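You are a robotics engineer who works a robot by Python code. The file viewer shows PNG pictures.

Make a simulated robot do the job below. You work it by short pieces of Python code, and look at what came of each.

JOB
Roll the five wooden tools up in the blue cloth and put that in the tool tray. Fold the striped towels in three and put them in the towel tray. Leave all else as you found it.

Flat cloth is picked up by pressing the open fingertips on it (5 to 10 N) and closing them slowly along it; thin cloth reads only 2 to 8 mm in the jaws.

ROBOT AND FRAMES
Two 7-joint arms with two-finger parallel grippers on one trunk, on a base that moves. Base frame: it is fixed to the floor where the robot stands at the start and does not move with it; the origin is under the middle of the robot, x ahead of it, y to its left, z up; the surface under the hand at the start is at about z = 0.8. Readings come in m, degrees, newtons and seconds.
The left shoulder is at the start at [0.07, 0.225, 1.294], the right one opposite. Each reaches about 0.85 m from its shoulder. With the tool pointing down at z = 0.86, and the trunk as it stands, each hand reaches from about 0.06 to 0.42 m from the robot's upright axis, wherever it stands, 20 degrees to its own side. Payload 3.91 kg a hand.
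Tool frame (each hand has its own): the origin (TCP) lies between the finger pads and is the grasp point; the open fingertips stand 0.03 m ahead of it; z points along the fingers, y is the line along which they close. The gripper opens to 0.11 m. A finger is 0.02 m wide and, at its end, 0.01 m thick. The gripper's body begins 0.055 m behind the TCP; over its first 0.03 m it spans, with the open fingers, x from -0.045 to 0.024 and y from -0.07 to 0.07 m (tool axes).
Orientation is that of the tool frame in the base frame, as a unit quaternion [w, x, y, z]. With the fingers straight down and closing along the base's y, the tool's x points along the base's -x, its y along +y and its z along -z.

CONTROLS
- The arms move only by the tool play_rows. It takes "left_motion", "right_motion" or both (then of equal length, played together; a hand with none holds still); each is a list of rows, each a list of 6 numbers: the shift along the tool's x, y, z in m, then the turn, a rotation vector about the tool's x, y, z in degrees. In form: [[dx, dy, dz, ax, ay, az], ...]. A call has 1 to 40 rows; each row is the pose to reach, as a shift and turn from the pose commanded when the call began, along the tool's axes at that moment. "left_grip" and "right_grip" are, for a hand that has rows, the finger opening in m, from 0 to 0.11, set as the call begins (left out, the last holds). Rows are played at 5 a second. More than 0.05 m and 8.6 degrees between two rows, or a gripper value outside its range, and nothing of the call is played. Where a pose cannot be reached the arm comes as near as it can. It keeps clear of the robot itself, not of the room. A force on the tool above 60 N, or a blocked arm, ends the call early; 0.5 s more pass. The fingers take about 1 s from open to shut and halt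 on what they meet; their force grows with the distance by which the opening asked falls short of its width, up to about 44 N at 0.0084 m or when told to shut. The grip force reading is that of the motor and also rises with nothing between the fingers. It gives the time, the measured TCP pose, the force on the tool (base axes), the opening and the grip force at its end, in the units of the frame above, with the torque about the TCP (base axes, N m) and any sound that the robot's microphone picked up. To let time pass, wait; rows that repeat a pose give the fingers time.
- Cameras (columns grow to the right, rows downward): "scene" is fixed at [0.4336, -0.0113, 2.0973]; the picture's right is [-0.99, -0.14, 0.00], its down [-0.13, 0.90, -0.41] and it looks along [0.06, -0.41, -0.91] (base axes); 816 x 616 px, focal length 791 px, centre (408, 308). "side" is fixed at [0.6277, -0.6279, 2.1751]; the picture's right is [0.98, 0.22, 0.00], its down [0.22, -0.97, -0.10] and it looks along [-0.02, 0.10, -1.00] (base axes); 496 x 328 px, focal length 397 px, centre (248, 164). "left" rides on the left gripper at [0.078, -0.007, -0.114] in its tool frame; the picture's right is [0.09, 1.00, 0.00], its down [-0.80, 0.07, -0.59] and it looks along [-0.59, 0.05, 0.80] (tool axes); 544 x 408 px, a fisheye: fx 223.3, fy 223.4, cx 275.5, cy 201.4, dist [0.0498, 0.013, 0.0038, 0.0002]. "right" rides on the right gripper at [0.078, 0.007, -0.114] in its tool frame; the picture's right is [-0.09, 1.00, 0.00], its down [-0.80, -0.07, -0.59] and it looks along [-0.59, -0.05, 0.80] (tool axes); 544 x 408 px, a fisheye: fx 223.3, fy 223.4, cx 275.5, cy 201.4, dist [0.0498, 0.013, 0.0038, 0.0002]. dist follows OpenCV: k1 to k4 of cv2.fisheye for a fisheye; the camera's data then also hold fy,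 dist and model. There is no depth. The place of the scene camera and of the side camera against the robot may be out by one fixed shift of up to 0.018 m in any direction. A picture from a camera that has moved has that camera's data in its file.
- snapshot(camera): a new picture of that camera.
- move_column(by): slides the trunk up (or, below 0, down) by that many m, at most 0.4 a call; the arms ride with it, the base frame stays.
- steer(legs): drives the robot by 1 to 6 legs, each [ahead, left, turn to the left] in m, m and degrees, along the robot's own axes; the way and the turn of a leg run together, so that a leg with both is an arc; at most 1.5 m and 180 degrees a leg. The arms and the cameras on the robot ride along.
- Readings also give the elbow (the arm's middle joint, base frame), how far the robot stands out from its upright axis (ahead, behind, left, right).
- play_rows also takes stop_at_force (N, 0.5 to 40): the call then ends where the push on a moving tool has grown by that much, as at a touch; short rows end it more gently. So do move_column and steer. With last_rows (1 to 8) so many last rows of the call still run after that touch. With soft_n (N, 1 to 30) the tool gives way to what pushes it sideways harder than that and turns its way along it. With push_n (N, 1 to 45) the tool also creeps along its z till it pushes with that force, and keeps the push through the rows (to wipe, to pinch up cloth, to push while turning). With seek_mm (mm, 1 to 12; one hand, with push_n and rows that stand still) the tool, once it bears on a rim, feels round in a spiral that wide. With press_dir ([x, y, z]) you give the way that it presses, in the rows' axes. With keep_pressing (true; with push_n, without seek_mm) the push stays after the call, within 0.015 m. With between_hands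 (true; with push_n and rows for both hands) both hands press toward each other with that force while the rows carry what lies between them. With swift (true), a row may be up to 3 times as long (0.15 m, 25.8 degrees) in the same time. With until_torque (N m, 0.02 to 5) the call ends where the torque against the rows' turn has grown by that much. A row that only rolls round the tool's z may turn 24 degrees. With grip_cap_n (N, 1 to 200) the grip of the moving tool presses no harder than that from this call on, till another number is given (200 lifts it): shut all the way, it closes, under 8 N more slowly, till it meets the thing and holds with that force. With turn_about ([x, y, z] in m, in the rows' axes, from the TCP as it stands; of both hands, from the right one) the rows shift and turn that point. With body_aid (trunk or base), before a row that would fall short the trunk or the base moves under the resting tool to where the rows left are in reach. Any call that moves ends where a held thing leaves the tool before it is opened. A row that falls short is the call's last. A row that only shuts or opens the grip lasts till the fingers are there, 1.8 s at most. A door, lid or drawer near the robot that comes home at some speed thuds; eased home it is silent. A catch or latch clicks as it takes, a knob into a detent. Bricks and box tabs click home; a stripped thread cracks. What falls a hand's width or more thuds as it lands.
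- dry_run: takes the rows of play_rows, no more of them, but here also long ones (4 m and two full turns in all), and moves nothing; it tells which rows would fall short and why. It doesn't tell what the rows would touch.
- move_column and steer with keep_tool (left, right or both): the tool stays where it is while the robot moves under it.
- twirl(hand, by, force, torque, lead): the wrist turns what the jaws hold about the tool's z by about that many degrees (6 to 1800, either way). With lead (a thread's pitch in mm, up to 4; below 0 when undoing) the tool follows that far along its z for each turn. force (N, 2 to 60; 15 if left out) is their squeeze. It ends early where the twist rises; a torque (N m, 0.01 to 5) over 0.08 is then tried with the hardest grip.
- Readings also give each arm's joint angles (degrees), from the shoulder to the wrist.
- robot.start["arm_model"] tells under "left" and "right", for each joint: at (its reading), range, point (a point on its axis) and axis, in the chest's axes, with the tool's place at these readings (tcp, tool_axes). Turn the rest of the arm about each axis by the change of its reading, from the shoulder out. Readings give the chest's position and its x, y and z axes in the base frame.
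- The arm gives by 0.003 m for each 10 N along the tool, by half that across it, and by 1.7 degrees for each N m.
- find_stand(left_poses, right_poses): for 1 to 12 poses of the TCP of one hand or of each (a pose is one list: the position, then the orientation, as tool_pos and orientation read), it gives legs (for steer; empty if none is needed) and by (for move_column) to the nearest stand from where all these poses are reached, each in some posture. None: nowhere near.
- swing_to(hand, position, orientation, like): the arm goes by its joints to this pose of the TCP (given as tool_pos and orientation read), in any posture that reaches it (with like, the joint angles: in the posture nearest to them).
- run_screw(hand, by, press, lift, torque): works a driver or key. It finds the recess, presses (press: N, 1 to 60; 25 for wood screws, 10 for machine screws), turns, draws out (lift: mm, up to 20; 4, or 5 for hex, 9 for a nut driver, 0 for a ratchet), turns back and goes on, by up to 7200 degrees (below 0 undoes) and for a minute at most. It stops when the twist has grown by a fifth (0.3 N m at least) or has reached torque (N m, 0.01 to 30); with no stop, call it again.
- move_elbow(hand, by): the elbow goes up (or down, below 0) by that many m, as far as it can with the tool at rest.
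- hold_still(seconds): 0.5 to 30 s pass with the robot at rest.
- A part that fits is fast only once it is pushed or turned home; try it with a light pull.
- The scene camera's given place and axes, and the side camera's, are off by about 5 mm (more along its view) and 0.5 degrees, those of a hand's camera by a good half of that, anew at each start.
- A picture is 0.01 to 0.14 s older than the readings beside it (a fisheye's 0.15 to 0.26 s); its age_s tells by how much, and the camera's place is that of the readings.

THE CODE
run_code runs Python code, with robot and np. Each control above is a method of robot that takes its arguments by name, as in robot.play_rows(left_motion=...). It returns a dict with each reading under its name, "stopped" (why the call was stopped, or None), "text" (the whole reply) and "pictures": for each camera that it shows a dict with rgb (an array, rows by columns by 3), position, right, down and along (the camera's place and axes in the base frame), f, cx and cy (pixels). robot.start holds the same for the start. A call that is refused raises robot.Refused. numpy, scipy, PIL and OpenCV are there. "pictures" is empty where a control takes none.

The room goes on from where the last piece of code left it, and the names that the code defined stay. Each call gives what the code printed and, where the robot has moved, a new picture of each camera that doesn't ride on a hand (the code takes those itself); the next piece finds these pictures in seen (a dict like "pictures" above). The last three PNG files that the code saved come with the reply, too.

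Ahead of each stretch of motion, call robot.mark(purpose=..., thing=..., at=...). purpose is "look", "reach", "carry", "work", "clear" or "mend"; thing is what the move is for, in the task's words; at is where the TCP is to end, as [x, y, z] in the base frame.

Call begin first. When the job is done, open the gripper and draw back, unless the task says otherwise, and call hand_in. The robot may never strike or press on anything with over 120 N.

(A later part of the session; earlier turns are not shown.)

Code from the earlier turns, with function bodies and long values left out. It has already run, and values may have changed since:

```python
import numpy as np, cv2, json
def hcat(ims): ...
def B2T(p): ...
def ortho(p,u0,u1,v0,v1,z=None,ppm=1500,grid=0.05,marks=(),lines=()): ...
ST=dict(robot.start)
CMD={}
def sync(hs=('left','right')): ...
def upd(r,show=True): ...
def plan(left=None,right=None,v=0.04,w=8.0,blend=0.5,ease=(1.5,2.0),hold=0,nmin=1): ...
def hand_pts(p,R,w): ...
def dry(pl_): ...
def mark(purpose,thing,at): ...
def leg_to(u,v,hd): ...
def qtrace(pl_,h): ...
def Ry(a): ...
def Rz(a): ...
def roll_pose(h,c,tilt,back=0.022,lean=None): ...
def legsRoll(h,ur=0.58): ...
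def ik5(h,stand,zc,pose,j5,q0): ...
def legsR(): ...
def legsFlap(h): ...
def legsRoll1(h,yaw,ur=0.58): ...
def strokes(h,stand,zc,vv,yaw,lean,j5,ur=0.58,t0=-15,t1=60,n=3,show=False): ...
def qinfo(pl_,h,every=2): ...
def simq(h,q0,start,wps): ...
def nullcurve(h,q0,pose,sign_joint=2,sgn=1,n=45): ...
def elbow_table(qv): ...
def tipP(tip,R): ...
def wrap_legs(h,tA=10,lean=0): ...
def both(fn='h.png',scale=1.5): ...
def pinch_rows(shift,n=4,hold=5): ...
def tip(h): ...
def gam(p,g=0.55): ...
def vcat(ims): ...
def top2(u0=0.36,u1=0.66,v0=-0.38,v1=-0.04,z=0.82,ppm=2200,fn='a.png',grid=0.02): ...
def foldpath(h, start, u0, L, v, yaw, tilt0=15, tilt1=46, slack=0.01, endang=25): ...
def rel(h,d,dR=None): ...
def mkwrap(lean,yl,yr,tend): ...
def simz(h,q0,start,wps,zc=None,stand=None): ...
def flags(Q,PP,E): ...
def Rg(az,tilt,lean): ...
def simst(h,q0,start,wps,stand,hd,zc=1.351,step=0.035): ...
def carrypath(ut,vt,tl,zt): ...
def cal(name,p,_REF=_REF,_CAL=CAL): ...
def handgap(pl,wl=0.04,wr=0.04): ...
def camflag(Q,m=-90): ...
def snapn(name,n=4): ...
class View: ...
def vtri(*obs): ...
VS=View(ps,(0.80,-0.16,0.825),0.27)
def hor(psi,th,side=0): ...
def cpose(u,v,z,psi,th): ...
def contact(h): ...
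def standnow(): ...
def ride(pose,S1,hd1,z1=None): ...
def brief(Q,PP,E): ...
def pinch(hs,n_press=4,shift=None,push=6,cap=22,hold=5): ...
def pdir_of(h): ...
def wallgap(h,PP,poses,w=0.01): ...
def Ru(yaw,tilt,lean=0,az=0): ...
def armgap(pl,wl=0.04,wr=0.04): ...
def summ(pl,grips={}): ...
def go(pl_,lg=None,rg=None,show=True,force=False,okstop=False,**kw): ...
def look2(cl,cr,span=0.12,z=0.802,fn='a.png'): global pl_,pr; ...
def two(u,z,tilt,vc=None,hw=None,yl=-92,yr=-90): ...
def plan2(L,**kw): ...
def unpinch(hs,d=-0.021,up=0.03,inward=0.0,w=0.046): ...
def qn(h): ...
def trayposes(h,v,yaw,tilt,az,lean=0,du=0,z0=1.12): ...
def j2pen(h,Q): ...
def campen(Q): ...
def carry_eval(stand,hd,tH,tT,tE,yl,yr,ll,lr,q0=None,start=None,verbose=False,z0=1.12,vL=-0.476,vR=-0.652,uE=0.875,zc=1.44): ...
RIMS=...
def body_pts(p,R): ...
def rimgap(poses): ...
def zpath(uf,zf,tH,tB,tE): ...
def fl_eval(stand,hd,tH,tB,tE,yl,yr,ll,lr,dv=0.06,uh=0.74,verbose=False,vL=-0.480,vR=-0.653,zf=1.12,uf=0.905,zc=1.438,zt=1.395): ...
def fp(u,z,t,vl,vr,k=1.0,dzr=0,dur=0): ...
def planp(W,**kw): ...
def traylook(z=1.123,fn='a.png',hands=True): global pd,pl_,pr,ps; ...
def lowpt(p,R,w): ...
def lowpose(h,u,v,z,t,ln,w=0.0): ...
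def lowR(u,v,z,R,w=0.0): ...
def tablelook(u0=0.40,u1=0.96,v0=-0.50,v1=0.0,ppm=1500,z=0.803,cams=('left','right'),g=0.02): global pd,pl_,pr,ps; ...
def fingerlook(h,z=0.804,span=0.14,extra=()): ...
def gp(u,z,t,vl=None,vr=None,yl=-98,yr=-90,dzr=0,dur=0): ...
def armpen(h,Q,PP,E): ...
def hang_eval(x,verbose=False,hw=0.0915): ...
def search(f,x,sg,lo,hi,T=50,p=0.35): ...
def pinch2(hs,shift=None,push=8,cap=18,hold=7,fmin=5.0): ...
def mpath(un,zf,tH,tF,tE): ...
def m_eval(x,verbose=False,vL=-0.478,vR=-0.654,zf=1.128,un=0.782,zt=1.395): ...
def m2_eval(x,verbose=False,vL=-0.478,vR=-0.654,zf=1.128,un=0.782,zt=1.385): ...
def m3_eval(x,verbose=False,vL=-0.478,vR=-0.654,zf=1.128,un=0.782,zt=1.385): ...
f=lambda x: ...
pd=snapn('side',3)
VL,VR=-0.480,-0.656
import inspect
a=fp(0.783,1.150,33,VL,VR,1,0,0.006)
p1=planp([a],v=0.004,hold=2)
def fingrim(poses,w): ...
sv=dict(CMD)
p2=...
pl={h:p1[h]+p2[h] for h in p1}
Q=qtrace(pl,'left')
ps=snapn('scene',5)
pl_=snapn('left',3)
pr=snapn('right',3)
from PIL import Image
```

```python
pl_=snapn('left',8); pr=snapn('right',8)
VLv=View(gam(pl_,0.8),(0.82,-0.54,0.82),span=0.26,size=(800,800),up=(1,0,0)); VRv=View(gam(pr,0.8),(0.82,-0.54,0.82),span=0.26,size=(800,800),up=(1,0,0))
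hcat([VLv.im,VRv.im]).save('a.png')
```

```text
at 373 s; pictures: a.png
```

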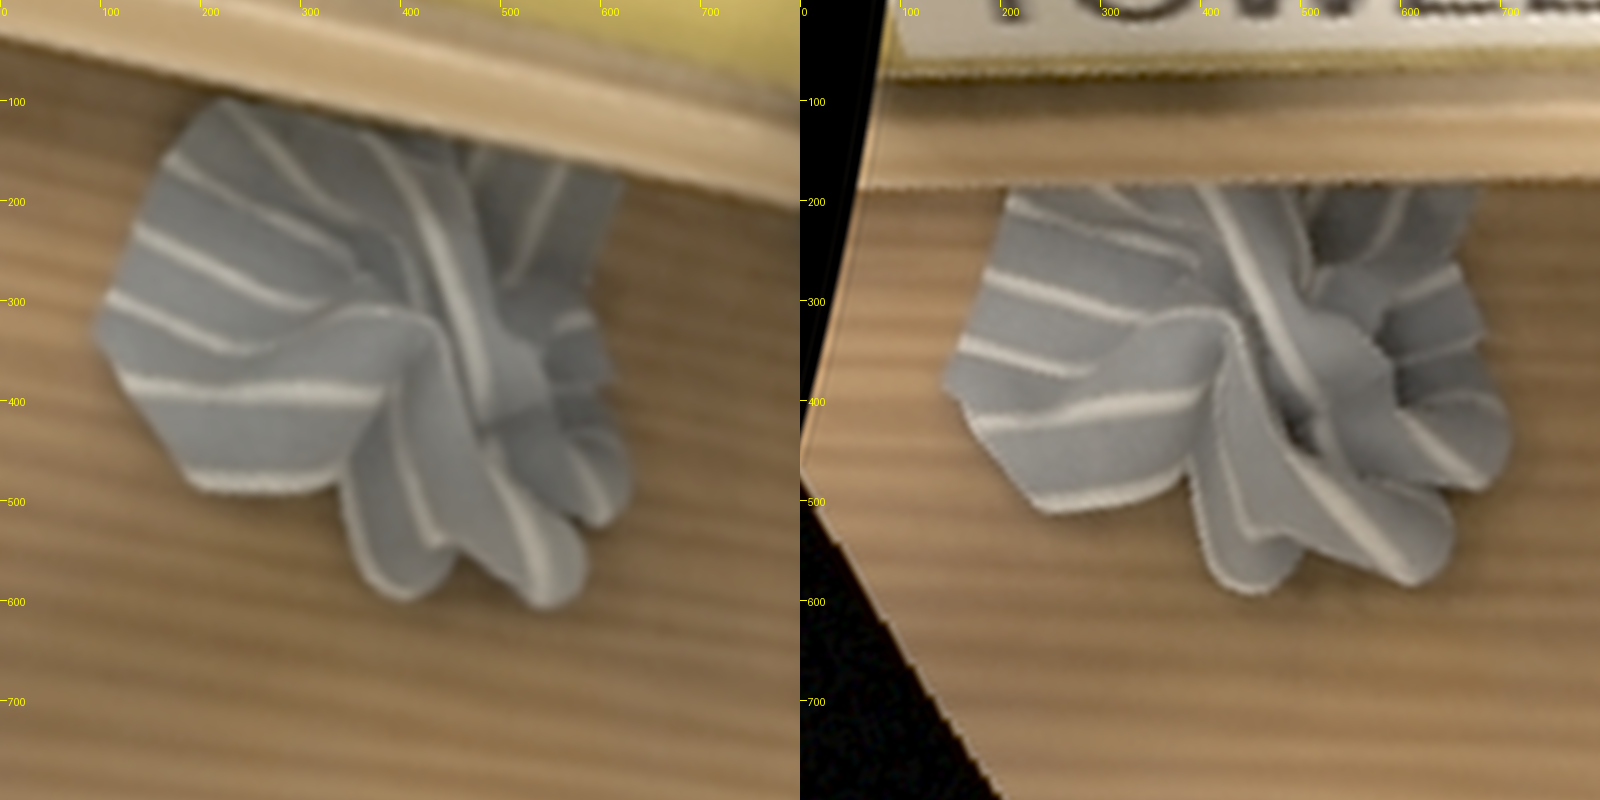

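```python
pts={'Lcorner':((197,487),(243,509)),'dogear_top':((93,325),(142,385)),'ridge_edge':((343,472),(386,462)),'ridge_s1':((385,392),(408,395)),'ridge_s2':((420,318),(422,318)),'curl':((403,598),(450,594)),'s1bend':((437,542),(452,535)),'lobe2':((545,603),(613,583)),'lobe3':((602,523),(678,488)),'s1L':((125,382),(176,422)),'s3L':((108,297),(160,343)),'top':((480,400),(512,405))}
for k,(a_,b_) in pts.items(): print(k,vtri((VLv,*a_),(VRv,*b_)), VLv.onz(*a_,0.803) if hasattr(VLv,'onz') else '')
print([j['range'] for j in robot.start['arm_model']['right']['joints']] if 'joints' in robot.start['arm_model']['right'] else robot.start['arm_model']['right'])
```

```text
Lcorner (array([ 0.7992, -0.4845,  0.7761]), np.float64(0.0006)) [ 0.7873 -0.4783  0.803 ]
dogear_top (array([ 0.85  , -0.4459,  0.7759]), np.float64(0.0019)) [ 0.838  -0.4416  0.803 ]
ridge_edge (array([ 0.8121, -0.5341,  0.7805]), np.float64(0.0026)) [ 0.7994 -0.5265  0.803 ]
ridge_s1 (array([ 0.8318, -0.542 ,  0.7997]), np.float64(0.0004)) [ 0.8306 -0.5409  0.803 ]
ridge_s2 (array([ 0.851 , -0.5473,  0.8195]), np.float64(0.0006)) [ 0.861  -0.5536  0.803 ]
curl (array([ 0.7667, -0.5554,  0.7811]), np.float64(0.0001)) [ 0.7588 -0.5473  0.803 ]
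s1bend (array([ 0.7766, -0.5563,  0.8103]), np.float64(0.0002)) [ 0.7793 -0.5592  0.803 ]
lobe2 (array([ 0.7724, -0.6101,  0.7755]), np.float64(0.0005)) [ 0.7628 -0.5972  0.803 ]
lobe3 (array([ 0.8063, -0.6344,  0.7747]), np.float64(0.0)) [ 0.7941 -0.6198  0.803 ]
s1L (array([ 0.8346, -0.4587,  0.7725]), np.float64(0.0001)) [ 0.8197 -0.4532  0.803 ]
s3L (array([ 0.8666, -0.4508,  0.7714]), np.float64(0.0004)) [ 0.849  -0.4456  0.803 ]
top (array([ 0.8311, -0.5768,  0.7994]), np.float64(0.0036)) [ 0.8333 -0.5755  0.803 ]
{'at': [135.45, 28.55, 109.03, 113.1, 36.38, 21.0, 124.96], 'range': [[-66.0, 170.0], [-23.0, 147.0], [-147.0, 147.0], [2.0, 144.0], [-84.0, 84.0], [-115.0, 115.0], [-172.0, 172.0]], 'point': [[0.0661, -0.1519, 0.0008], [0.0661, -0.2219, 0.0009], [0.1214, -0.2648, 0.0575], [0.2488, -0.3814, 0.1786], [0.169, -0.5615, -0.0283], [0.1847, -0.5837, -0.0982], [0.185, -0.5839, -0.1532]], 'axis': [[0.0, -1.0, 0.0024], [0.7147, -0.0017, -0.6994], [0.6144, -0.4764, 0.629], [0.7846, 0.285, -0.5505], [0.5325, -0.7645, 0.3632], [0.82, 0.5724, 0.0026], [0.0051, -0.0028, -1.0]], 'slides': [False, False, False, False, False, False, False], 'tcp': [0.1857, -0.5843, -0.2882], 'tool_axes': [[-1.0, 0.0007, -0.0051], [0.0007, 1.0, -0.0028], [0.0051, -0.0028, -1.0]]}
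at 373 s; pictures: none, as the robot has not moved
```

```python
S1=(0.129,-0.274); H1=0; Z1=1.30
st=ride(CMD['right'],S1,H1)   # after the drive
print('tip after drive',st[0]+st[1][:,2]*0.03)
s0,h0,z0=standnow()
for yaw in (0,-45,-90,-135,-175):
  for tilt in (30,45):
    mid=tipP((0.62,-0.55,1.20),Ru((yaw-90)/2,55,0)); pre=tipP((0.66,-0.535,0.90+z0-Z1),Ru(yaw,tilt))
    Q0,PP0,E0=simst('right',qn('right'),st,[mid,pre],S1,H1,z0)
    pre2=tipP((0.66,-0.535,0.90),Ru(yaw,tilt))
    W=[tipP((0.80,-0.53,0.805),Ru(yaw,tilt)),tipP((0.70,-0.48,0.83),Ru(yaw,tilt*0.8)),tipP((0.50,-0.30,0.83),Ru(yaw,0))]
    Q,PP,E=simst('right',Q0[-1],pre2,W,S1,H1,Z1)
    print(yaw,tilt,brief(Q0,PP0,E0),'\n       ',brief(Q,PP,E),'bodyz %.3f'%(hand_pts(*W[0],0.03)[1][:,2].min()-0.8),'J4<%.0f'%max(Q[:,3].max(),Q0[:,3].max()))
```

```text
tip after drive [ 0.7551 -0.5241  1.235 ]
0 30 [  0.   8.  11. 108. -52. -74.  46.] J2>-23 J6>-74 |J5|<60 J4>108 ev -0.54 sh 0.102 
        [  -6.   -6.  -22.  103.  -35. -103.   56.] J2>-6 J6>-103 |J5|<45 J4>73 ev -0.59 sh 0.046 bodyz 0.067 J4<137
0 45 [-14.  16.   2. 115. -17. -54.  27.] J2>-23 J6>-70 |J5|<54 J4>115 ev -0.58 sh 0.134 
        [  -3.    2.  -33.  105.    0. -101.   33.] J2>2 J6>-101 |J5|<14 J4>80 ev -0.58 sh 0.102 bodyz 0.028 J4<137
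-45 30 [ -1.   3.  12. 109. -41. -76.  76.] J2>-23 J6>-76 |J5|<54 J4>109 ev -0.52 sh 0.102 
        [  -5.   -3.  -26.  104.  -22. -102.   92.] J2>-3 J6>-102 |J5|<36 J4>73 ev -0.57 sh 0.046 bodyz 0.045 J4<136
-45 45 [-14.   5.   7. 115. -16. -55.  59.] J2>-23 J6>-70 |J5|<49 J4>115 ev -0.53 sh 0.134 
        [  -1.    4.  -38.  105.   15. -101.   69.] J2>4 J6>-101 |J5|<15 J4>80 ev -0.53 sh 0.102 bodyz 0.017 J4<137
-90 30 [ -2.  -1.  12. 110. -28. -77. 107.] J2>-23 J6>-77 |J5|<49 J4>110 ev -0.50 sh 0.102 
        [  -4.    1.  -31.  105.   -7. -101.  128.] J2>1 J6>-101 |J5|<25 J4>74 ev -0.54 sh 0.046 bodyz 0.043 J4<136
-90 45 [-13.  -3.  10. 115. -14. -56.  93.] J2>-23 J6>-70 |J5|<48 J4>115 ev -0.49 sh 0.134 
        [   1.    6.  -43.  104.   27. -102.  106.] J2>-1 J6>-102 |J5|<27 J4>80 ev -0.53 sh 0.102 bodyz 0.014 J4<137
-135 30 [ -3.  -3.  11. 111. -16. -78. 139.] J2>-23 J6>-78 |J5|<47 J4>111 ev -0.48 sh 0.102 
        [  -2.    3.  -36.  105.    7. -101.  164.] J2>-1 J6>-101 |J5|<14 J4>75 ev -0.52 sh 0.046 bodyz 0.037 J4<137
-135 45 [-12. -11.  14. 115. -11. -57. 127.] J2>-23 J6>-70 |J5|<46 J4>115 ev -0.45 sh 0.134 
        [   5.    8.  -48.  103.   42. -103.  142.] J2>-9 J6>-103 |J5|<42 J4>80 ev -0.53 sh 0.102 bodyz 0.007 J4<137
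-175 30 [ -3.  -6.  10. 111.  -4. -78. 167.] J2>-23 J6>-78 |J5|<45 J4>111 ev -0.48 sh 0.102 
        [   9.    9.  -54.  100.   57. -105.  172.] J2>-4 J6>-105 |J5|<57 J4>75 ev -0.53 sh 0.046 bodyz 0.053 J4<137
-175 45 [-10. -19.  17. 115.  -8. -58. 157.] J2>-23 J6>-70 |J5|<46 J4>115 ev -0.43 sh 0.134 
        [   9.    9.  -54.  100.   58. -106.  172.] J2>-16 J6>-106 |J5|<58 J4>80 ev -0.53 sh 0.102 bodyz 0.029 J4<137
at 373 s; pictures: none, as the robot has not moved
```

```python
stL=ride(CMD['left'],S1,H1); stR=ride(CMD['right'],S1,H1)
print(stL[0]+stL[1][:,2]*0.03, stR[0]+stR[1][:,2]*0.03, ride((B2T(ST['right_elbow']),np.eye(3)),S1,H1)[0] if 'right_elbow' in ST else [k for k in ST if 'elbow' in k])
dz=z0-Z1
for tm in (35,45):
  for um in (0.695,0.68):
    WR=[tipP((um+0.005,-0.53,1.215),Ru(-80,tm+8,-3)),tipP((um,-0.53,1.13),Ru(-45,tm,0)),tipP((0.695,-0.53,0.895+dz),Ru(0,32))]
    a=simst('right',qn('right'),stR,WR,S1,H1,z0,step=0.025); print('R',tm,um,brief(*a),'J4<%.0f'%a[0][:,3].max(), a[0][a[0][:,1].argmin()].round(0))
    WL=[tipP((um,-0.30,1.215),Ru(-90,tm+8,-3)),tipP((0.64,-0.22,1.14),Ru(-90,tm,0)),tipP((0.60,-0.17,0.94+dz),Ru(-90,25))]
    a=simst('left',qn('left'),stL,WL,S1,H1,z0,step=0.025); print('L',tm,um,brief(*a),'J4<%.0f'%a[0][:,3].max(), a[0][a[0][:,1].argmin()].round(0))
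```

```text
[ 0.7333 -0.3444  1.235 ] [ 0.7551 -0.5241  1.235 ] [ 0.2645 -0.4602  1.15  ]
R 35 0.695 [  3.   8.   7. 103. -34. -72.  30.] J2>-5 J6>-88 |J5|<34 J4>103 ev -0.54 sh 0.071 J4<122 [  7.  -5.  11. 116. -16. -86.  54.]
L 35 0.695 [  0.   1. -13. 118. -50. -96. -29.] J2>1 J6>-96 |J5|<50 J4>102 ev -0.05 sh 0.160 CAM J4<118 [  0.   1. -13. 118. -50. -96. -29.]
R 35 0.68 [  3.   7.   7. 103. -33. -72.  29.] J2>-6 J6>-89 |J5|<33 J4>103 ev -0.54 sh 0.071 J4<125 [  4.  -6.  12. 120. -16. -87.  55.]
L 35 0.68 [  0.   1. -13. 118. -48. -96. -29.] J2>1 J6>-97 |J5|<48 J4>102 ev -0.05 sh 0.160 CAM J4<118 [  0.   1. -13. 118. -48. -96. -29.]
R 45 0.695 [  3.  11.   6. 103. -39. -71.  38.] J2>-6 J6>-74 |J5|<39 J4>103 ev -0.55 sh 0.071 J4<126 [  6.  -6.   8. 122.  -3. -71.  78.]
L 45 0.695 [  0.   1. -13. 118. -48. -96. -30.] J2>1 J6>-96 |J5|<48 J4>103 ev -0.04 sh 0.160 CAM J4<120 [  0.   1. -13. 118. -48. -96. -30.]
R 45 0.68 [  3.  11.   6. 103. -39. -71.  38.] J2>-7 J6>-74 |J5|<39 J4>103 ev -0.55 sh 0.071 J4<129 [  5.  -7.   8. 122.  -4. -70.  78.]
L 45 0.68 [  0.   2. -13. 118. -47. -96. -30.] J2>2 J6>-96 |J5|<47 J4>103 ev -0.04 sh 0.160 CAM J4<120 [  0.   2. -13. 118. -47. -96. -30.]
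at 373 s; pictures: none, as the robot has not moved
```

```python
mark('reach','grey striped towel under the shelf',(0.68,-0.53,0.92))
r=robot.steer(legs=[leg_to(S1[0],S1[1],H1)]); upd(r); sync()
print(standnow(),tip('left'),tip('right'))
s0,h0,z0=standnow(); dz=z0-Z1
WR=[tipP((0.695,-0.53,1.215),Ru(-80,50,-3)),tipP((0.685,-0.53,1.13),Ru(-45,42,0)),tipP((0.695,-0.53,0.895+dz),Ru(0,32))]
WL=[tipP((0.685,-0.31,1.215),Ru(-90,52,-3)),tipP((0.65,-0.25,1.15),Ru(-90,45,0)),tipP((0.63,-0.21,0.94+dz),Ru(-90,36))]
pl=plan(left=WL,right=WR,v=0.04,w=8)
summ(pl,{'left':0.042,'right':0.04}); print(len(pl['left']),fingrim(pl['left'],0.04),fingrim(pl['right'],0.04),dry(pl))
```

```text
l p [ 0.7078 -0.3376  1.2494] z [ 0.87 -0.03 -0.5 ] y [0.5  0.05 0.87] F [ 0.1  4.1 -0.5] w 0.0183 gf 0.0 q [ 57  14 -68 100 -29 -84  11] elb [0.45 0.   1.29]
r p [ 0.7291 -0.5192  1.2506] z [ 0.87  0.   -0.5 ] y [0.5  0.05 0.87] F [ 2.1  1.6 -0.1] w 0.0183 gf 0.1 q [  8  -8   8 120  -3 -67  79] elb [ 0.26 -0.46  1.15]
t 374.4 chest [ 0.138 -0.273  1.441]
   stops so far : 1
(array([ 0.13  , -0.2729]), 0.0, 1.4406) [ 0.7338 -0.3385  1.2345] [ 0.7551 -0.5191  1.2356]
 check left 14 rows {'shelf': 0.048, 'wall': 0.355, 'back': 0.224, 'body_z': 0.307, 'tip_z': 0.262, 'err': 0.0} q_end [ 17.  22. -39. 115. -41. -84.  -5.]
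 check right 14 rows {'shelf': 0.014, 'wall': 0.111, 'back': 0.206, 'body_z': 0.282, 'tip_z': 0.23, 'err': 0.0} q_end [  3.   9.   7. 103. -38. -71.  35.]
     left minJ2 14 (J1 53) minJ6 -90 |J5| 41 |J3| 64 J4 102-116 J7 -5..8 elbv 0.009 CAM
     right minJ2 -7 (J1 7) minJ6 -78 |J5| 38 |J3| 14 J4 103-125 J7 35..78 elbv -0.546 
     gap (np.float64(0.047), 0)
14 0.038129639182623694 0.02253462340014467 every row is in reach
at 374 s; pictures: scene, side
```

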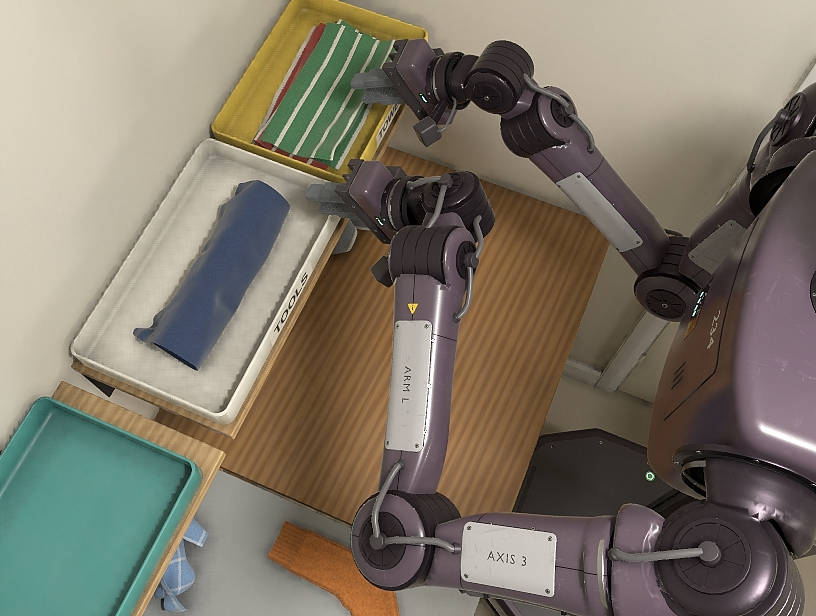

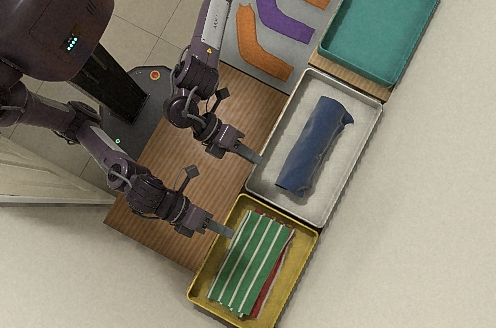

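```python
WR=[tipP((0.685,-0.53,1.218),Ru(-80,50,-3)),tipP((0.678,-0.53,1.13),Ru(-45,42,0)),tipP((0.69,-0.53,0.895+dz),Ru(0,32))]
WL=[tipP((0.685,-0.31,1.215),Ru(-90,57,-3)),tipP((0.65,-0.25,1.15),Ru(-90,50,0)),tipP((0.63,-0.21,0.94+dz),Ru(-90,38))]
pl=plan(left=WL,right=WR,v=0.04,w=8)
summ(pl,{'left':0.042,'right':0.04})
assert not camflag(qtrace(pl,'left'))
r=go(pl,lg=0.042,rg=0.04,show=False)
r=robot.move_column(by=-(ST['chest position'][2]-Z1)); upd(r); sync()
pl_=snapn('left',6); pr=snapn('right',6)
VLv=View(gam(pl_,0.7),(0.82,-0.54,0.815),span=0.24,size=(800,700),up=(0,0,1)); VRv=View(gam(pr,0.7),(0.82,-0.54,0.815),span=0.24,size=(800,700),up=(0,0,1))
hcat([VLv.im,VRv.im]).save('a.png')
```

```text
check left 14 rows {'shelf': 0.047, 'wall': 0.355, 'back': 0.223, 'body_z': 0.303, 'tip_z': 0.262, 'err': 0.0} q_end [ 20.  27. -44. 115. -40. -82.  -1.]
 check right 14 rows {'shelf': 0.021, 'wall': 0.112, 'back': 0.207, 'body_z': 0.282, 'tip_z': 0.23, 'err': 0.0} q_end [  2.   9.   7. 104. -37. -71.  34.]
     left minJ2 15 (J1 55) minJ6 -87 |J5| 40 |J3| 68 J4 103-117 J7 -1..10 elbv 0.014 
     right minJ2 -7 (J1 -1) minJ6 -78 |J5| 37 |J3| 14 J4 104-127 J7 34..78 elbv -0.544 
     gap (np.float64(0.046), 0)
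l p [ 0.6104 -0.2132  0.9641] z [ 0.62  0.01 -0.79] y [ 0.79 -0.    0.62] F [ 0.7  2.3 -0.7] w 0.0423 gf 0.1 q [ 20  27 -44 116 -38 -82  -3] elb [0.31 0.07 1.05]
r p [ 0.6736 -0.5327  0.9208] z [ 0.53  0.   -0.85] y [0. 1. 0.] F [ 1.5  1.1 -0.4] w 0.0404 gf 0.0 q [  2   9   6 105 -37 -72  35] elb [ 0.23 -0.55  1.  ]
t 380.5 chest [ 0.135 -0.277  1.3  ]
   stops so far : 1
at 381 s; pictures: scene, side, a.png
```

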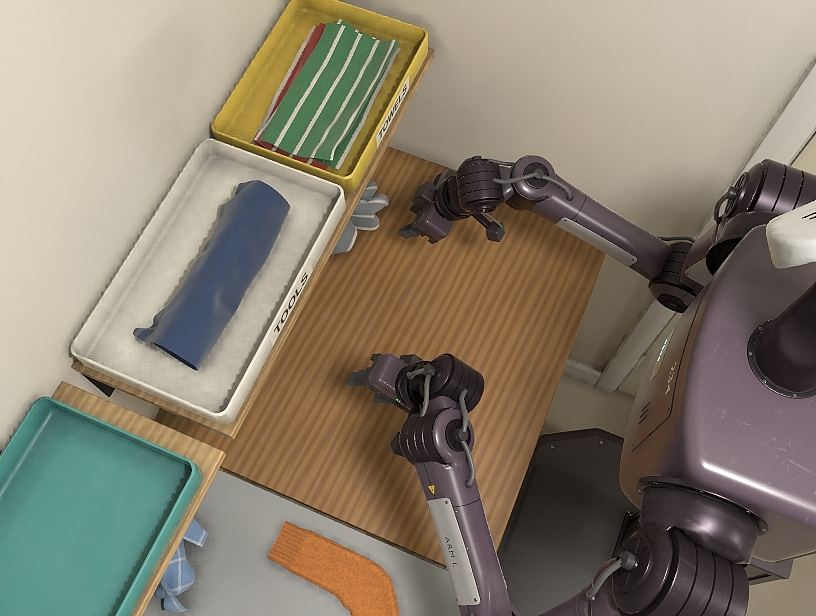

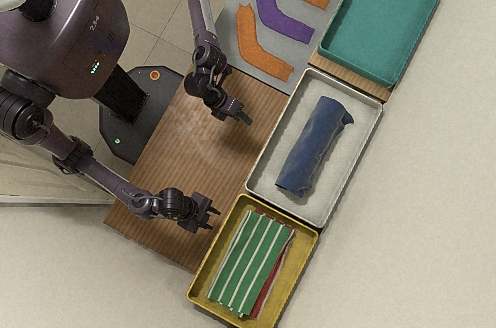

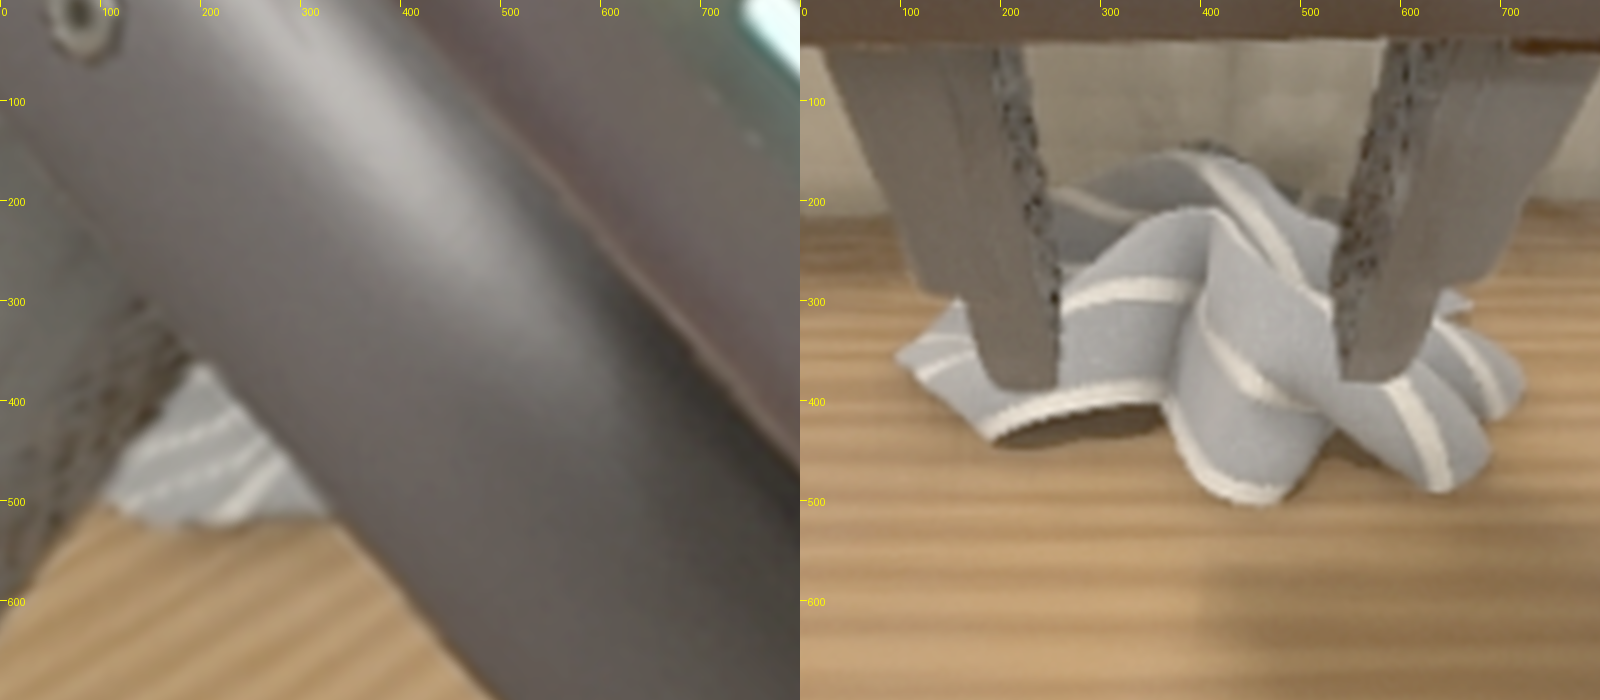

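```python
pr=snapn('right',12); ps=snapn('scene',10)
A=View(gam(pr,0.5),(0.80,-0.495,0.81),span=0.11,size=(800,600),up=(0,0,1)); B=View(gam(pr,0.6),(0.775,-0.565,0.81),span=0.11,size=(800,600),up=(0,0,1))
hcat([A.im,B.im]).save('a.png')
hcat([ortho(gam(ps,0.7),0.73,0.85,-0.65,-0.43,z=0.803,ppm=3600,grid=0.01),ortho(gam(pr,0.7),0.73,0.90,-0.65,-0.43,z=0.803,ppm=3600,grid=0.01)]).save('b.png')
```

```text
at 381 s; pictures: a.png, b.png
```

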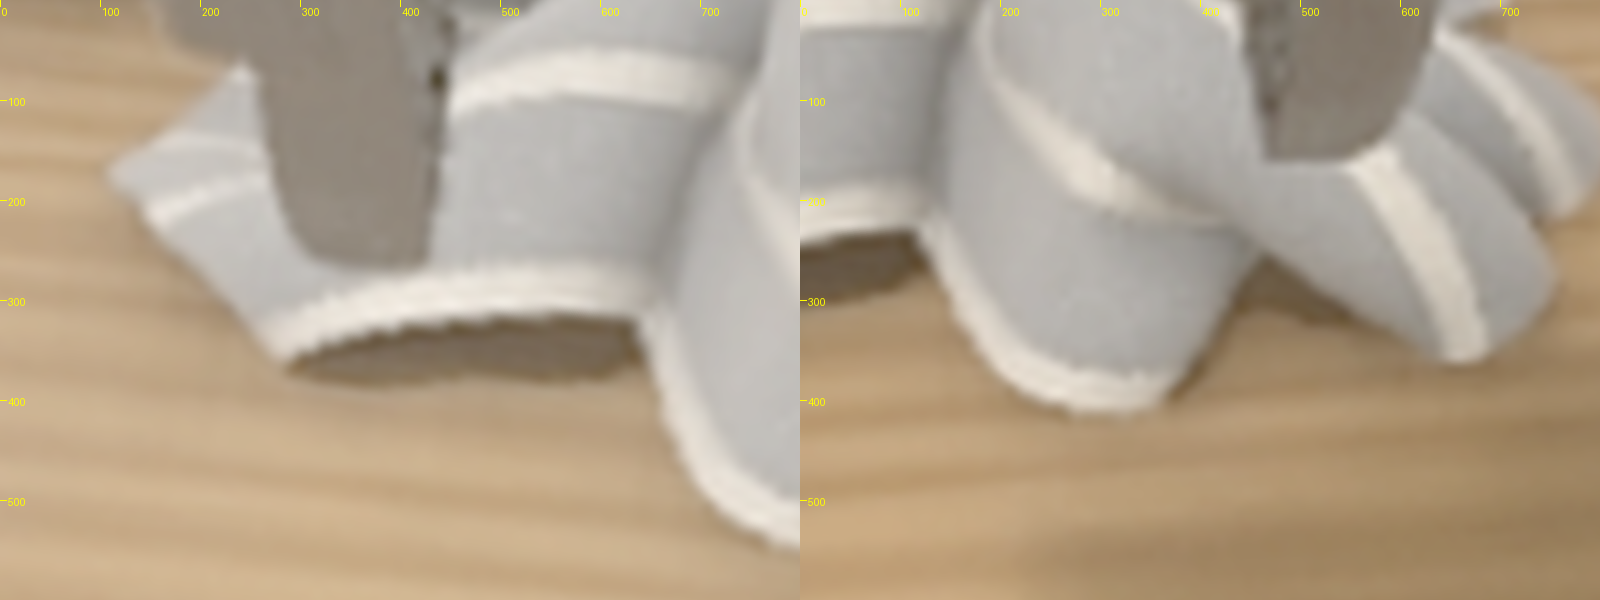

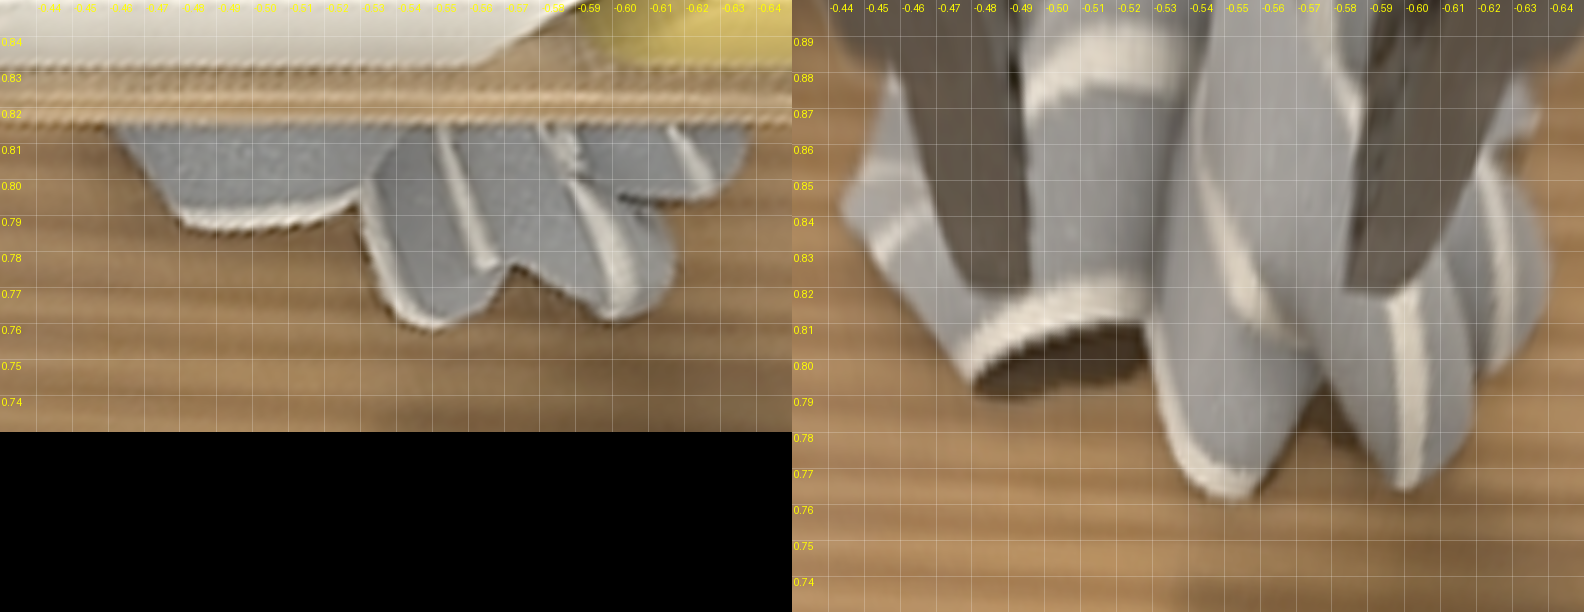

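```python
Rg=Ru(0,30)
pl=plan(right=[tipP((0.730,-0.551,0.840),Rg),tipP((0.757,-0.552,0.814),Rg),tipP((0.773,-0.552,0.809),Rg)],v=0.022)
summ(pl,{'right':0.044}); print(lowpt(*pl['right'][-1],0.044),len(pl['right']))
mark('reach','grey striped towel: its white edge near the right corner',pl['right'][-1][0])
r=go(pl,rg=0.044)
pr=snapn('right',6); ps=snapn('scene',4)
hcat([View(gam(pr,0.6),(0.78,-0.552,0.815),span=0.16,size=(900,700),up=(0,0,1)).im,ortho(gam(ps,0.7),0.70,0.85,-0.65,-0.45,z=0.803,ppm=3400,grid=0.01)]).save('a.png')
```

```text
check right 8 rows {'shelf': 0.058, 'wall': 0.094, 'back': 0.178, 'body_z': 0.071, 'tip_z': 0.004, 'err': 0.0} q_end [ 18.  15.  -4.  72. -25. -56.  29.]
     right minJ2 10 (J1 3) minJ6 -70 |J5| 36 |J3| 6 J4 72-102 J7 29..34 elbv -0.576 
     gap (np.float64(0.207), 0)
[ 0.7643 -0.574   0.804 ] 8
l p [ 0.6108 -0.2133  0.9638] z [ 0.62  0.01 -0.79] y [ 0.79 -0.    0.62] F [ 0.8  2.2 -1. ] w 0.0423 gf 0.0 q [ 20  27 -44 116 -38 -82  -2] elb [0.31 0.07 1.05]
r p [ 0.7575 -0.5526  0.8341] z [ 0.5  -0.   -0.87] y [ 0.  1. -0.] F [ 0.5  2.  -0.8] w 0.0442 gf 0.2 q [ 17  15  -5  74 -24 -57  29] elb [ 0.31 -0.58  1.03]
t 382.5 chest [ 0.135 -0.277  1.299]
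   right joints allow a turn about the tool's z of : [100.0, -310.0]
   stops so far : 1
at 383 s; pictures: scene, side, a.png
```

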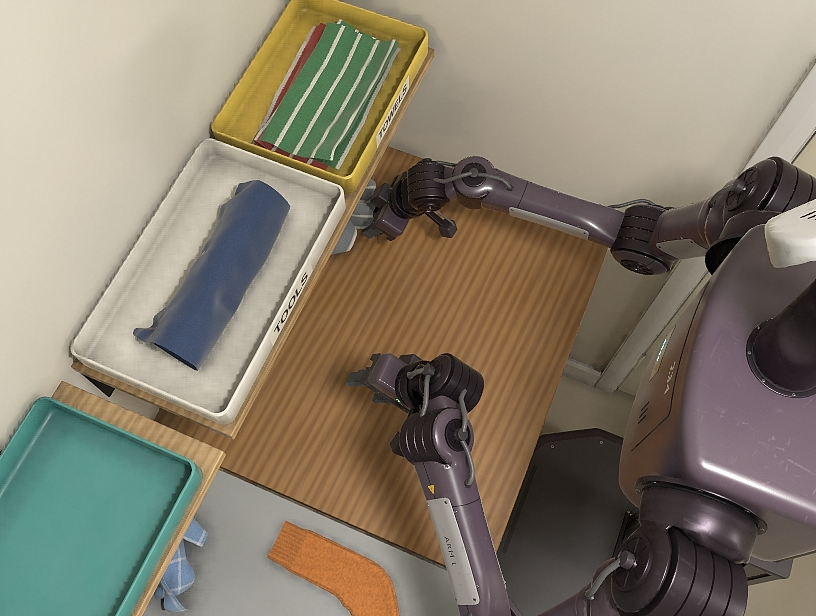

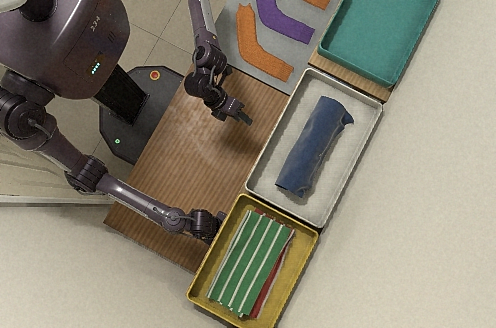

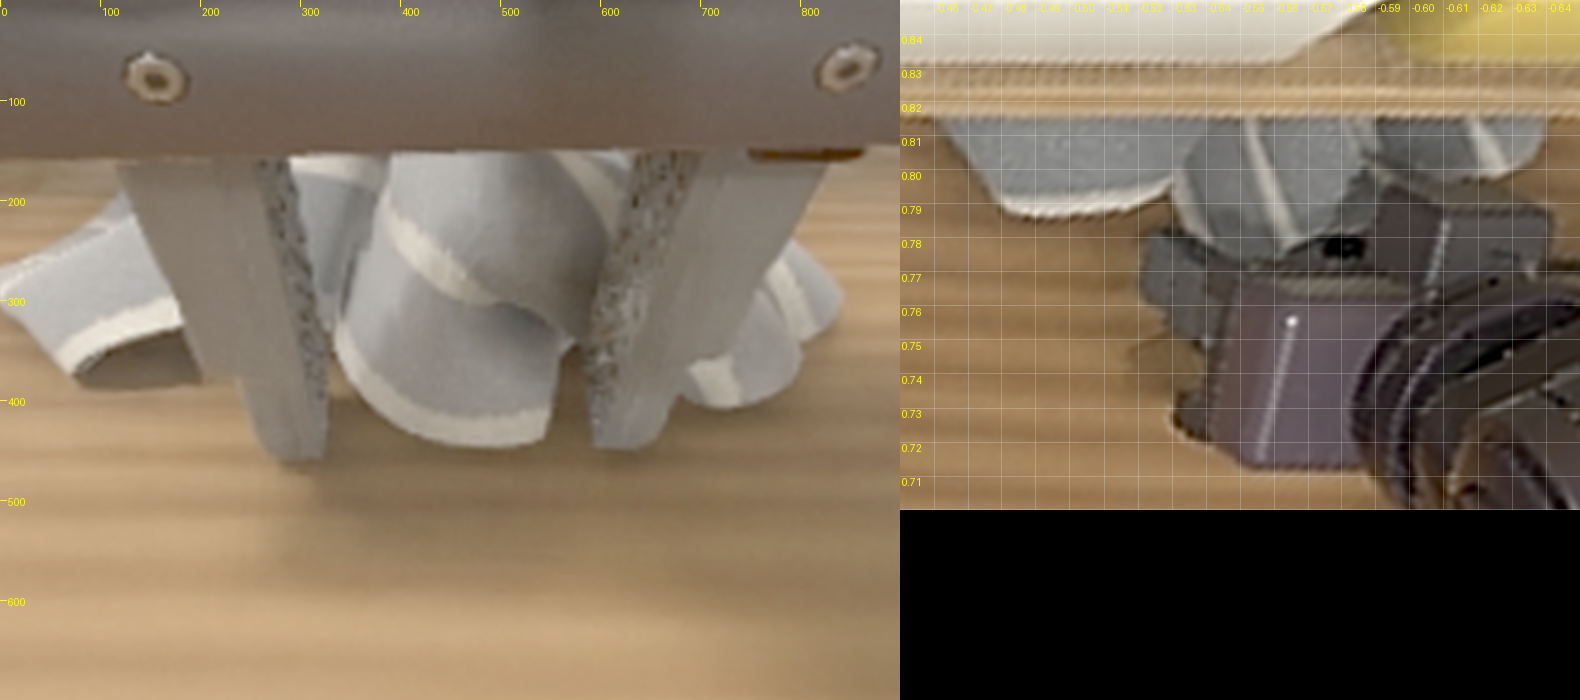

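```python
mark('work','grey striped towel: grip the white corner',CMD['right'][0]+[0.006,0,0])
r=go(pinch_rows({'right':(0.007,0.0,0.0)},n=3,hold=3),rg=0,grip_cap_n=22)
pr=snapn('right',6); ps=snapn('scene',4)
hcat([View(gam(pr,0.6),(0.78,-0.552,0.815),span=0.16,size=(900,700),up=(0,0,1)).im,ortho(gam(ps,0.7),0.70,0.85,-0.65,-0.45,z=0.803,ppm=3400,grid=0.01)]).save('a.png')
```

```text
l p [ 0.6108 -0.2133  0.9637] z [ 0.62  0.01 -0.79] y [ 0.79 -0.    0.62] F [ 1.   2.2 -0.7] w 0.0423 gf 0.2 q [ 20  27 -44 116 -38 -82  -2] elb [0.31 0.07 1.05]
r p [ 0.7647 -0.5527  0.8338] z [ 0.5  -0.   -0.87] y [-0.  1. -0.] F [ 0.4  1.3 -2.6] w 0.0103 gf 0.4 q [ 19  14  -5  72 -24 -56  28] elb [ 0.31 -0.58  1.03]
t 384.2 chest [ 0.136 -0.277  1.299]
   left_mean force : [1.42, 2.0, -0.78]
   right_mean force : [0.22, 0.64, -2.45]
   right joints allow a turn about the tool's z of : [100.0, -310.0]
   stops so far : 1
at 384 s; pictures: scene, side, a.png
```

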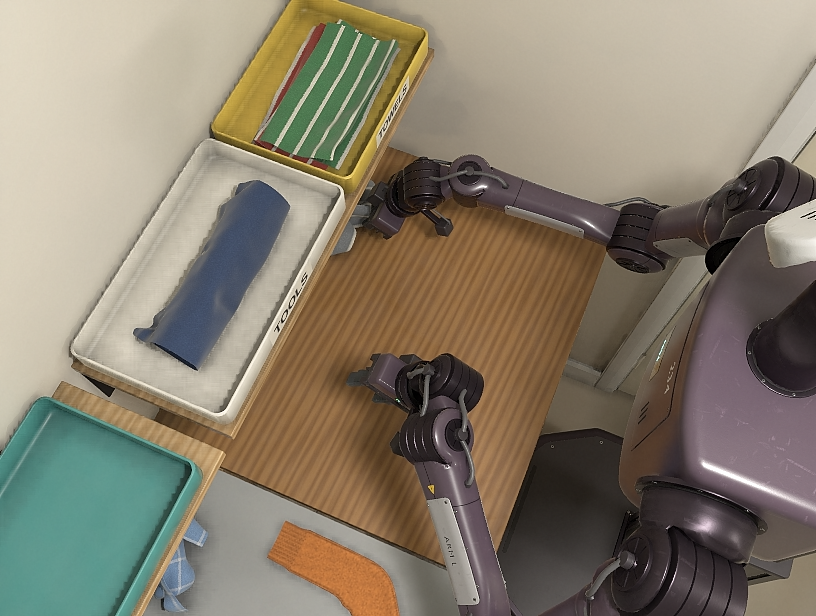

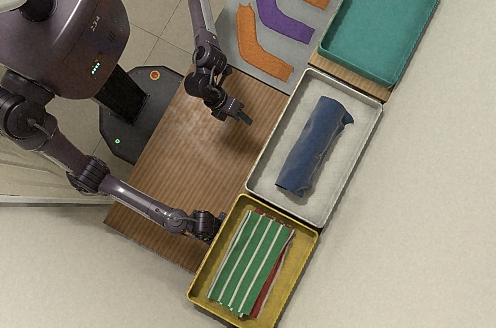

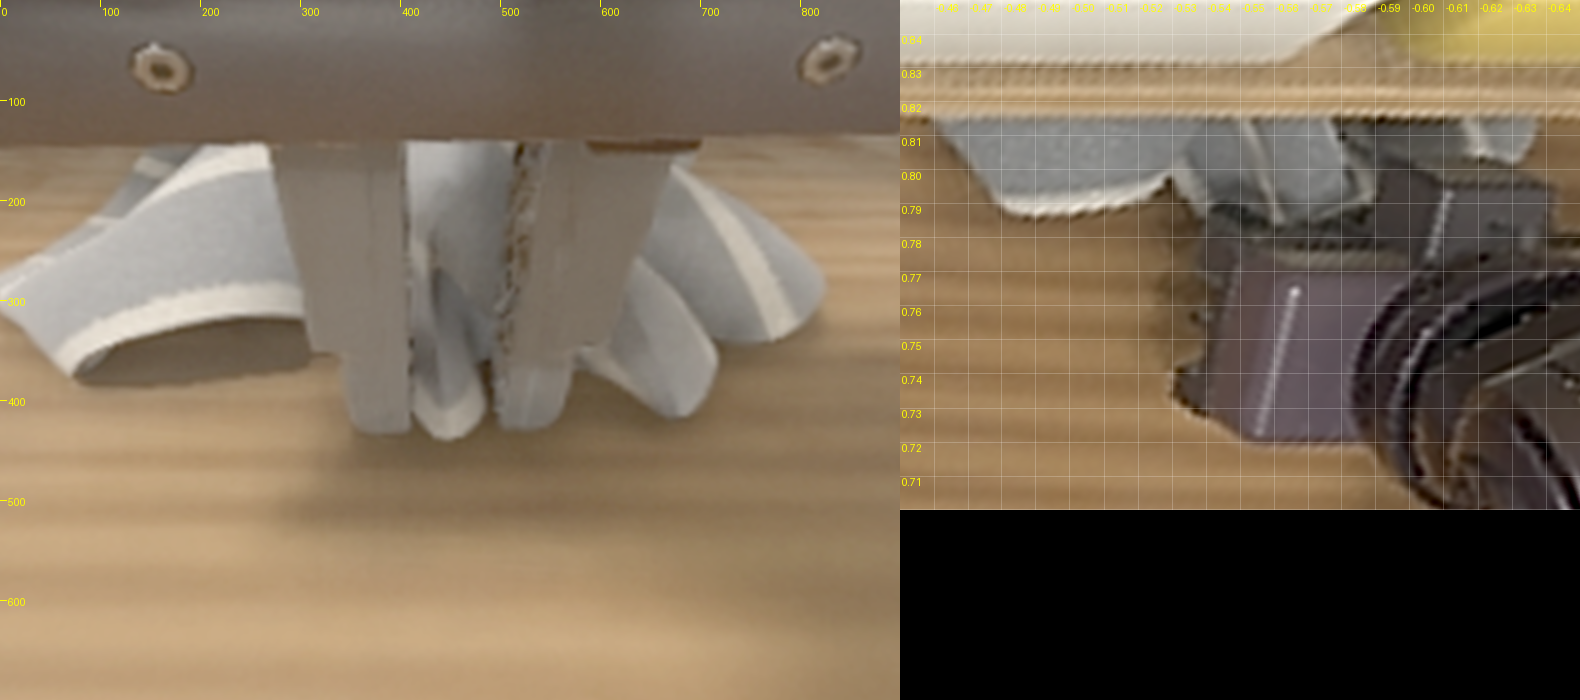

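```python
s0,h0,z0=standnow(); print(ST['right_gripper_width'])
WR=[tipP((0.750,-0.545,0.865),Ru(0,32)),tipP((0.69,-0.49,0.97),Ru(0,36)),tipP((0.64,-0.43,1.05),Ru(0,44)),tipP((0.62,-0.38,1.085),Ru(0,48))]
a=simst('right',qn('right'),CMD['right'],WR,s0,h0,z0,step=0.025); print('R',brief(*a),'J4<%.0f'%a[0][:,3].max(), a[0][a[0][:,1].argmin()].round(0))
for az in(-30,-50,-70):
  for yaw in (0,-180):
    for t in (45,60):
      WL=[tipP((0.60,-0.20,0.92),Ru((yaw-90)/2,(t+38)/2,0,az/2)),tipP((0.55,-0.20,0.90),Ru(yaw,t,0,az))]
      a=simst('left',qn('left'),CMD['left'],WL,s0,h0,z0,step=0.025); print('L',az,yaw,t,brief(*a),'J4<%.0f'%a[0][:,3].max(),'bz %.3f'%(hand_pts(*WL[-1],0.05)[1][:,2].min()-0.8),'elb',a[1][-1,3].round(2))
```

```text
0.0103
R [  8.  17. -22. 136. -33. -93.  60.] J2>4 J6>-93 |J5|<38 J4>77 ev -0.57 sh 0.046 J4<136 [  4.   4.   4. 115. -38. -81.  36.]
L -30 0 45 [-10.  43. -36. 127. -10. -48.  39.] J2>30 J6>-79 |J5|<34 J4>117 ev 0.09 sh 0.158 J4<127 bz 0.123 elb [0.18 0.15 1.07]
L -30 0 60 [ 15.  58. -79. 124.  29. -30.  38.] J2>33 J6>-77 |J5|<31 J4>118 ev 0.10 sh 0.161 J4<125 bz 0.080 elb [0.25 0.2  1.13]
L -30 -180 45 [  62.   58. -113.  128.    3.  -47. -103.] J2>30 J6>-80 |J5|<41 J4>116 ev 0.09 sh 0.157 J4<128 bz 0.128 elb [0.36 0.2  1.21]
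L -30 -180 60 [  74.   44. -147.  122.   54.  -41. -120.] J2>32 J6>-79 |J5|<54 J4>117 ev 0.10 sh 0.160 J4<124 bz 0.104 elb [0.41 0.15 1.22]
L -50 0 45 [-13.  30. -12. 122. -51. -37.  35.] J2>29 J6>-77 |J5|<51 J4>118 ev 0.09 sh 0.158 J4<123 bz 0.123 elb [0.17 0.1  1.04]
L -50 0 60 [ -0.  61. -47. 120.  -6. -11.  40.] J2>33 J6>-75 |J5|<33 J4>118 ev 0.10 sh 0.161 J4<124 bz 0.080 elb [0.22 0.21 1.14]
L -50 -180 45 [  51.   65.  -93.  124.  -14.  -25. -115.] J2>31 J6>-79 |J5|<40 J4>117 ev 0.09 sh 0.157 J4<124 bz 0.128 elb [0.32 0.22 1.21]
L -50 -180 60 [  70.   62. -130.  120.   23.  -13. -122.] J2>32 J6>-78 |J5|<38 J4>117 ev 0.10 sh 0.159 J4<124 bz 0.104 elb [0.35 0.21 1.23]
L -70 0 45 [ -2.  22.  -4. 111. -79. -29.  28.] J2>22 J6>-75 |J5|<79 J4>111 ev 0.06 sh 0.156 J4<120 bz 0.123 elb [0.21 0.06 1.02]
L -70 0 60 [ -1.  51. -28. 110. -41.   3.  30.] J2>32 J6>-73 |J5|<41 J4>110 ev 0.10 sh 0.159 J4<122 bz 0.080 elb [0.22 0.18 1.1 ]
L -70 -180 45 [  51.   64.  -85.  116.  -28.   -5. -126.] J2>31 J6>-78 |J5|<40 J4>116 ev 0.10 sh 0.157 J4<122 bz 0.128 elb [0.32 0.21 1.21]
L -70 -180 60 [  63.   65. -111.  112.   -1.   10. -128.] J2>33 J6>-78 |J5|<38 J4>112 ev 0.10 sh 0.159 J4<123 bz 0.104 elb [0.33 0.22 1.23]
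at 384 s; pictures: none, as the robot has not moved
```

```python
WL=[tipP((0.60,-0.19,0.92),Ru(-45,49,0,-30)),tipP((0.555,-0.175,0.895),Ru(0,60,0,-60))]
WR=[tipP((0.750,-0.547,0.865),Ru(0,32)),tipP((0.69,-0.50,0.97),Ru(0,36)),tipP((0.645,-0.44,1.045),Ru(0,43)),tipP((0.63,-0.39,1.08),Ru(0,47))]
pl=plan(left=WL,right=WR,v=0.028,ease=(3,3))
pl={h:[CMD[h]]+p for h,p in pl.items()}
summ(pl,{'left':0.05,'right':0.003}); print(len(pl['left']))
mark('carry','grey striped towel: draw it out from under the shelf and let it hang',pl['right'][-1][0]+[0,0,0.13])
r=go(pl,lg=0.05)
if ST['right_gripper_width']>0.0008:
    r=robot.move_column(by=0.135); upd(r); sync()
def hanglook(c=(0.63,-0.39,1.03),span=0.46):
    global ps,pd,pl_,pr,VS,VD,VLv,VRv
    ps=snapn('scene',4); pd=snapn('side',4); pl_=snapn('left',4); pr=snapn('right',4)
    VS=View(gam(ps,0.9),c,span=span*0.7,size=(800,800),up=(1,0,0)); VD=View(gam(pd,0.9),c,span=span*0.7,size=(800,800),up=(1,0,0))
    VLv=View(gam(pl_,0.9),c,span=span,size=(800,800),up=(0,0,1)); VRv=View(gam(pr,0.9),c,span=span,size=(800,800),up=(0,0,1))
    hcat([VS.im,VD.im]).save('a.png'); hcat([VLv.im,VRv.im]).save('b.png')
hanglook()
```

```text
check left 17 rows {'shelf': 0.096, 'wall': 0.468, 'back': 0.304, 'body_z': 0.075, 'tip_z': 0.086, 'err': 0.0} q_end [ -8.  56. -27. 114. -28.   1.  34.]
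 check right 17 rows {'shelf': 0.046, 'wall': 0.096, 'back': 0.171, 'body_z': 0.071, 'tip_z': 0.004, 'err': 0.0} q_end [  8.  14. -19. 134. -34. -93.  57.]
     left minJ2 27 (J1 20) minJ6 -82 |J5| 38 |J3| 45 J4 114-123 J7 -3..34 elbv 0.073 
     right minJ2 3 (J1 2) minJ6 -93 |J5| 38 |J3| 19 J4 70-134 J7 28..57 elbv -0.574 
     gap (np.float64(0.231), 13)
17
l p [ 0.5422 -0.1529  0.9099] z [ 0.43 -0.75 -0.5 ] y [ 0.87  0.5  -0.01] F [ 0.   2.2 -0.8] w 0.0503 gf 0.1 q [ -8  56 -26 114 -29   2  34] elb [0.19 0.19 1.12]
r p [ 0.6078 -0.3903  1.0994] z [ 0.73  0.   -0.68] y [-0.  1. -0.] F [ 1.6  2.2 -0.4] w 0.0029 gf 22.8 q [  8  15 -20 134 -32 -93  57] elb [ 0.26 -0.57  1.01]
t 389.0 chest [ 0.134 -0.276  1.3  ]
   left joints allow a turn about the tool's z of : [220.0, -160.0]
   right joints allow a turn about the tool's z of : [160.0, -50.0]
   stops so far : 1
l p [ 0.5431 -0.1533  1.0439] z [ 0.43 -0.75 -0.5 ] y [ 0.87  0.5  -0.01] F [ 1.1  1.7 -2.5] w 0.0503 gf 0.0 q [ -8  56 -27 114 -28   2  34] elb [0.19 0.19 1.26]
r p [ 0.6084 -0.3904  1.2336] z [ 0.73  0.   -0.68] y [-0.  1. -0.] F [2.  2.4 0. ] w 0.0029 gf 22.8 q [  8  14 -19 134 -34 -93  58] elb [ 0.26 -0.57  1.15]
t 391.3 chest [ 0.135 -0.276  1.435]
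   stops so far : 1
at 392 s; pictures: scene, side, a.png, b.png
```

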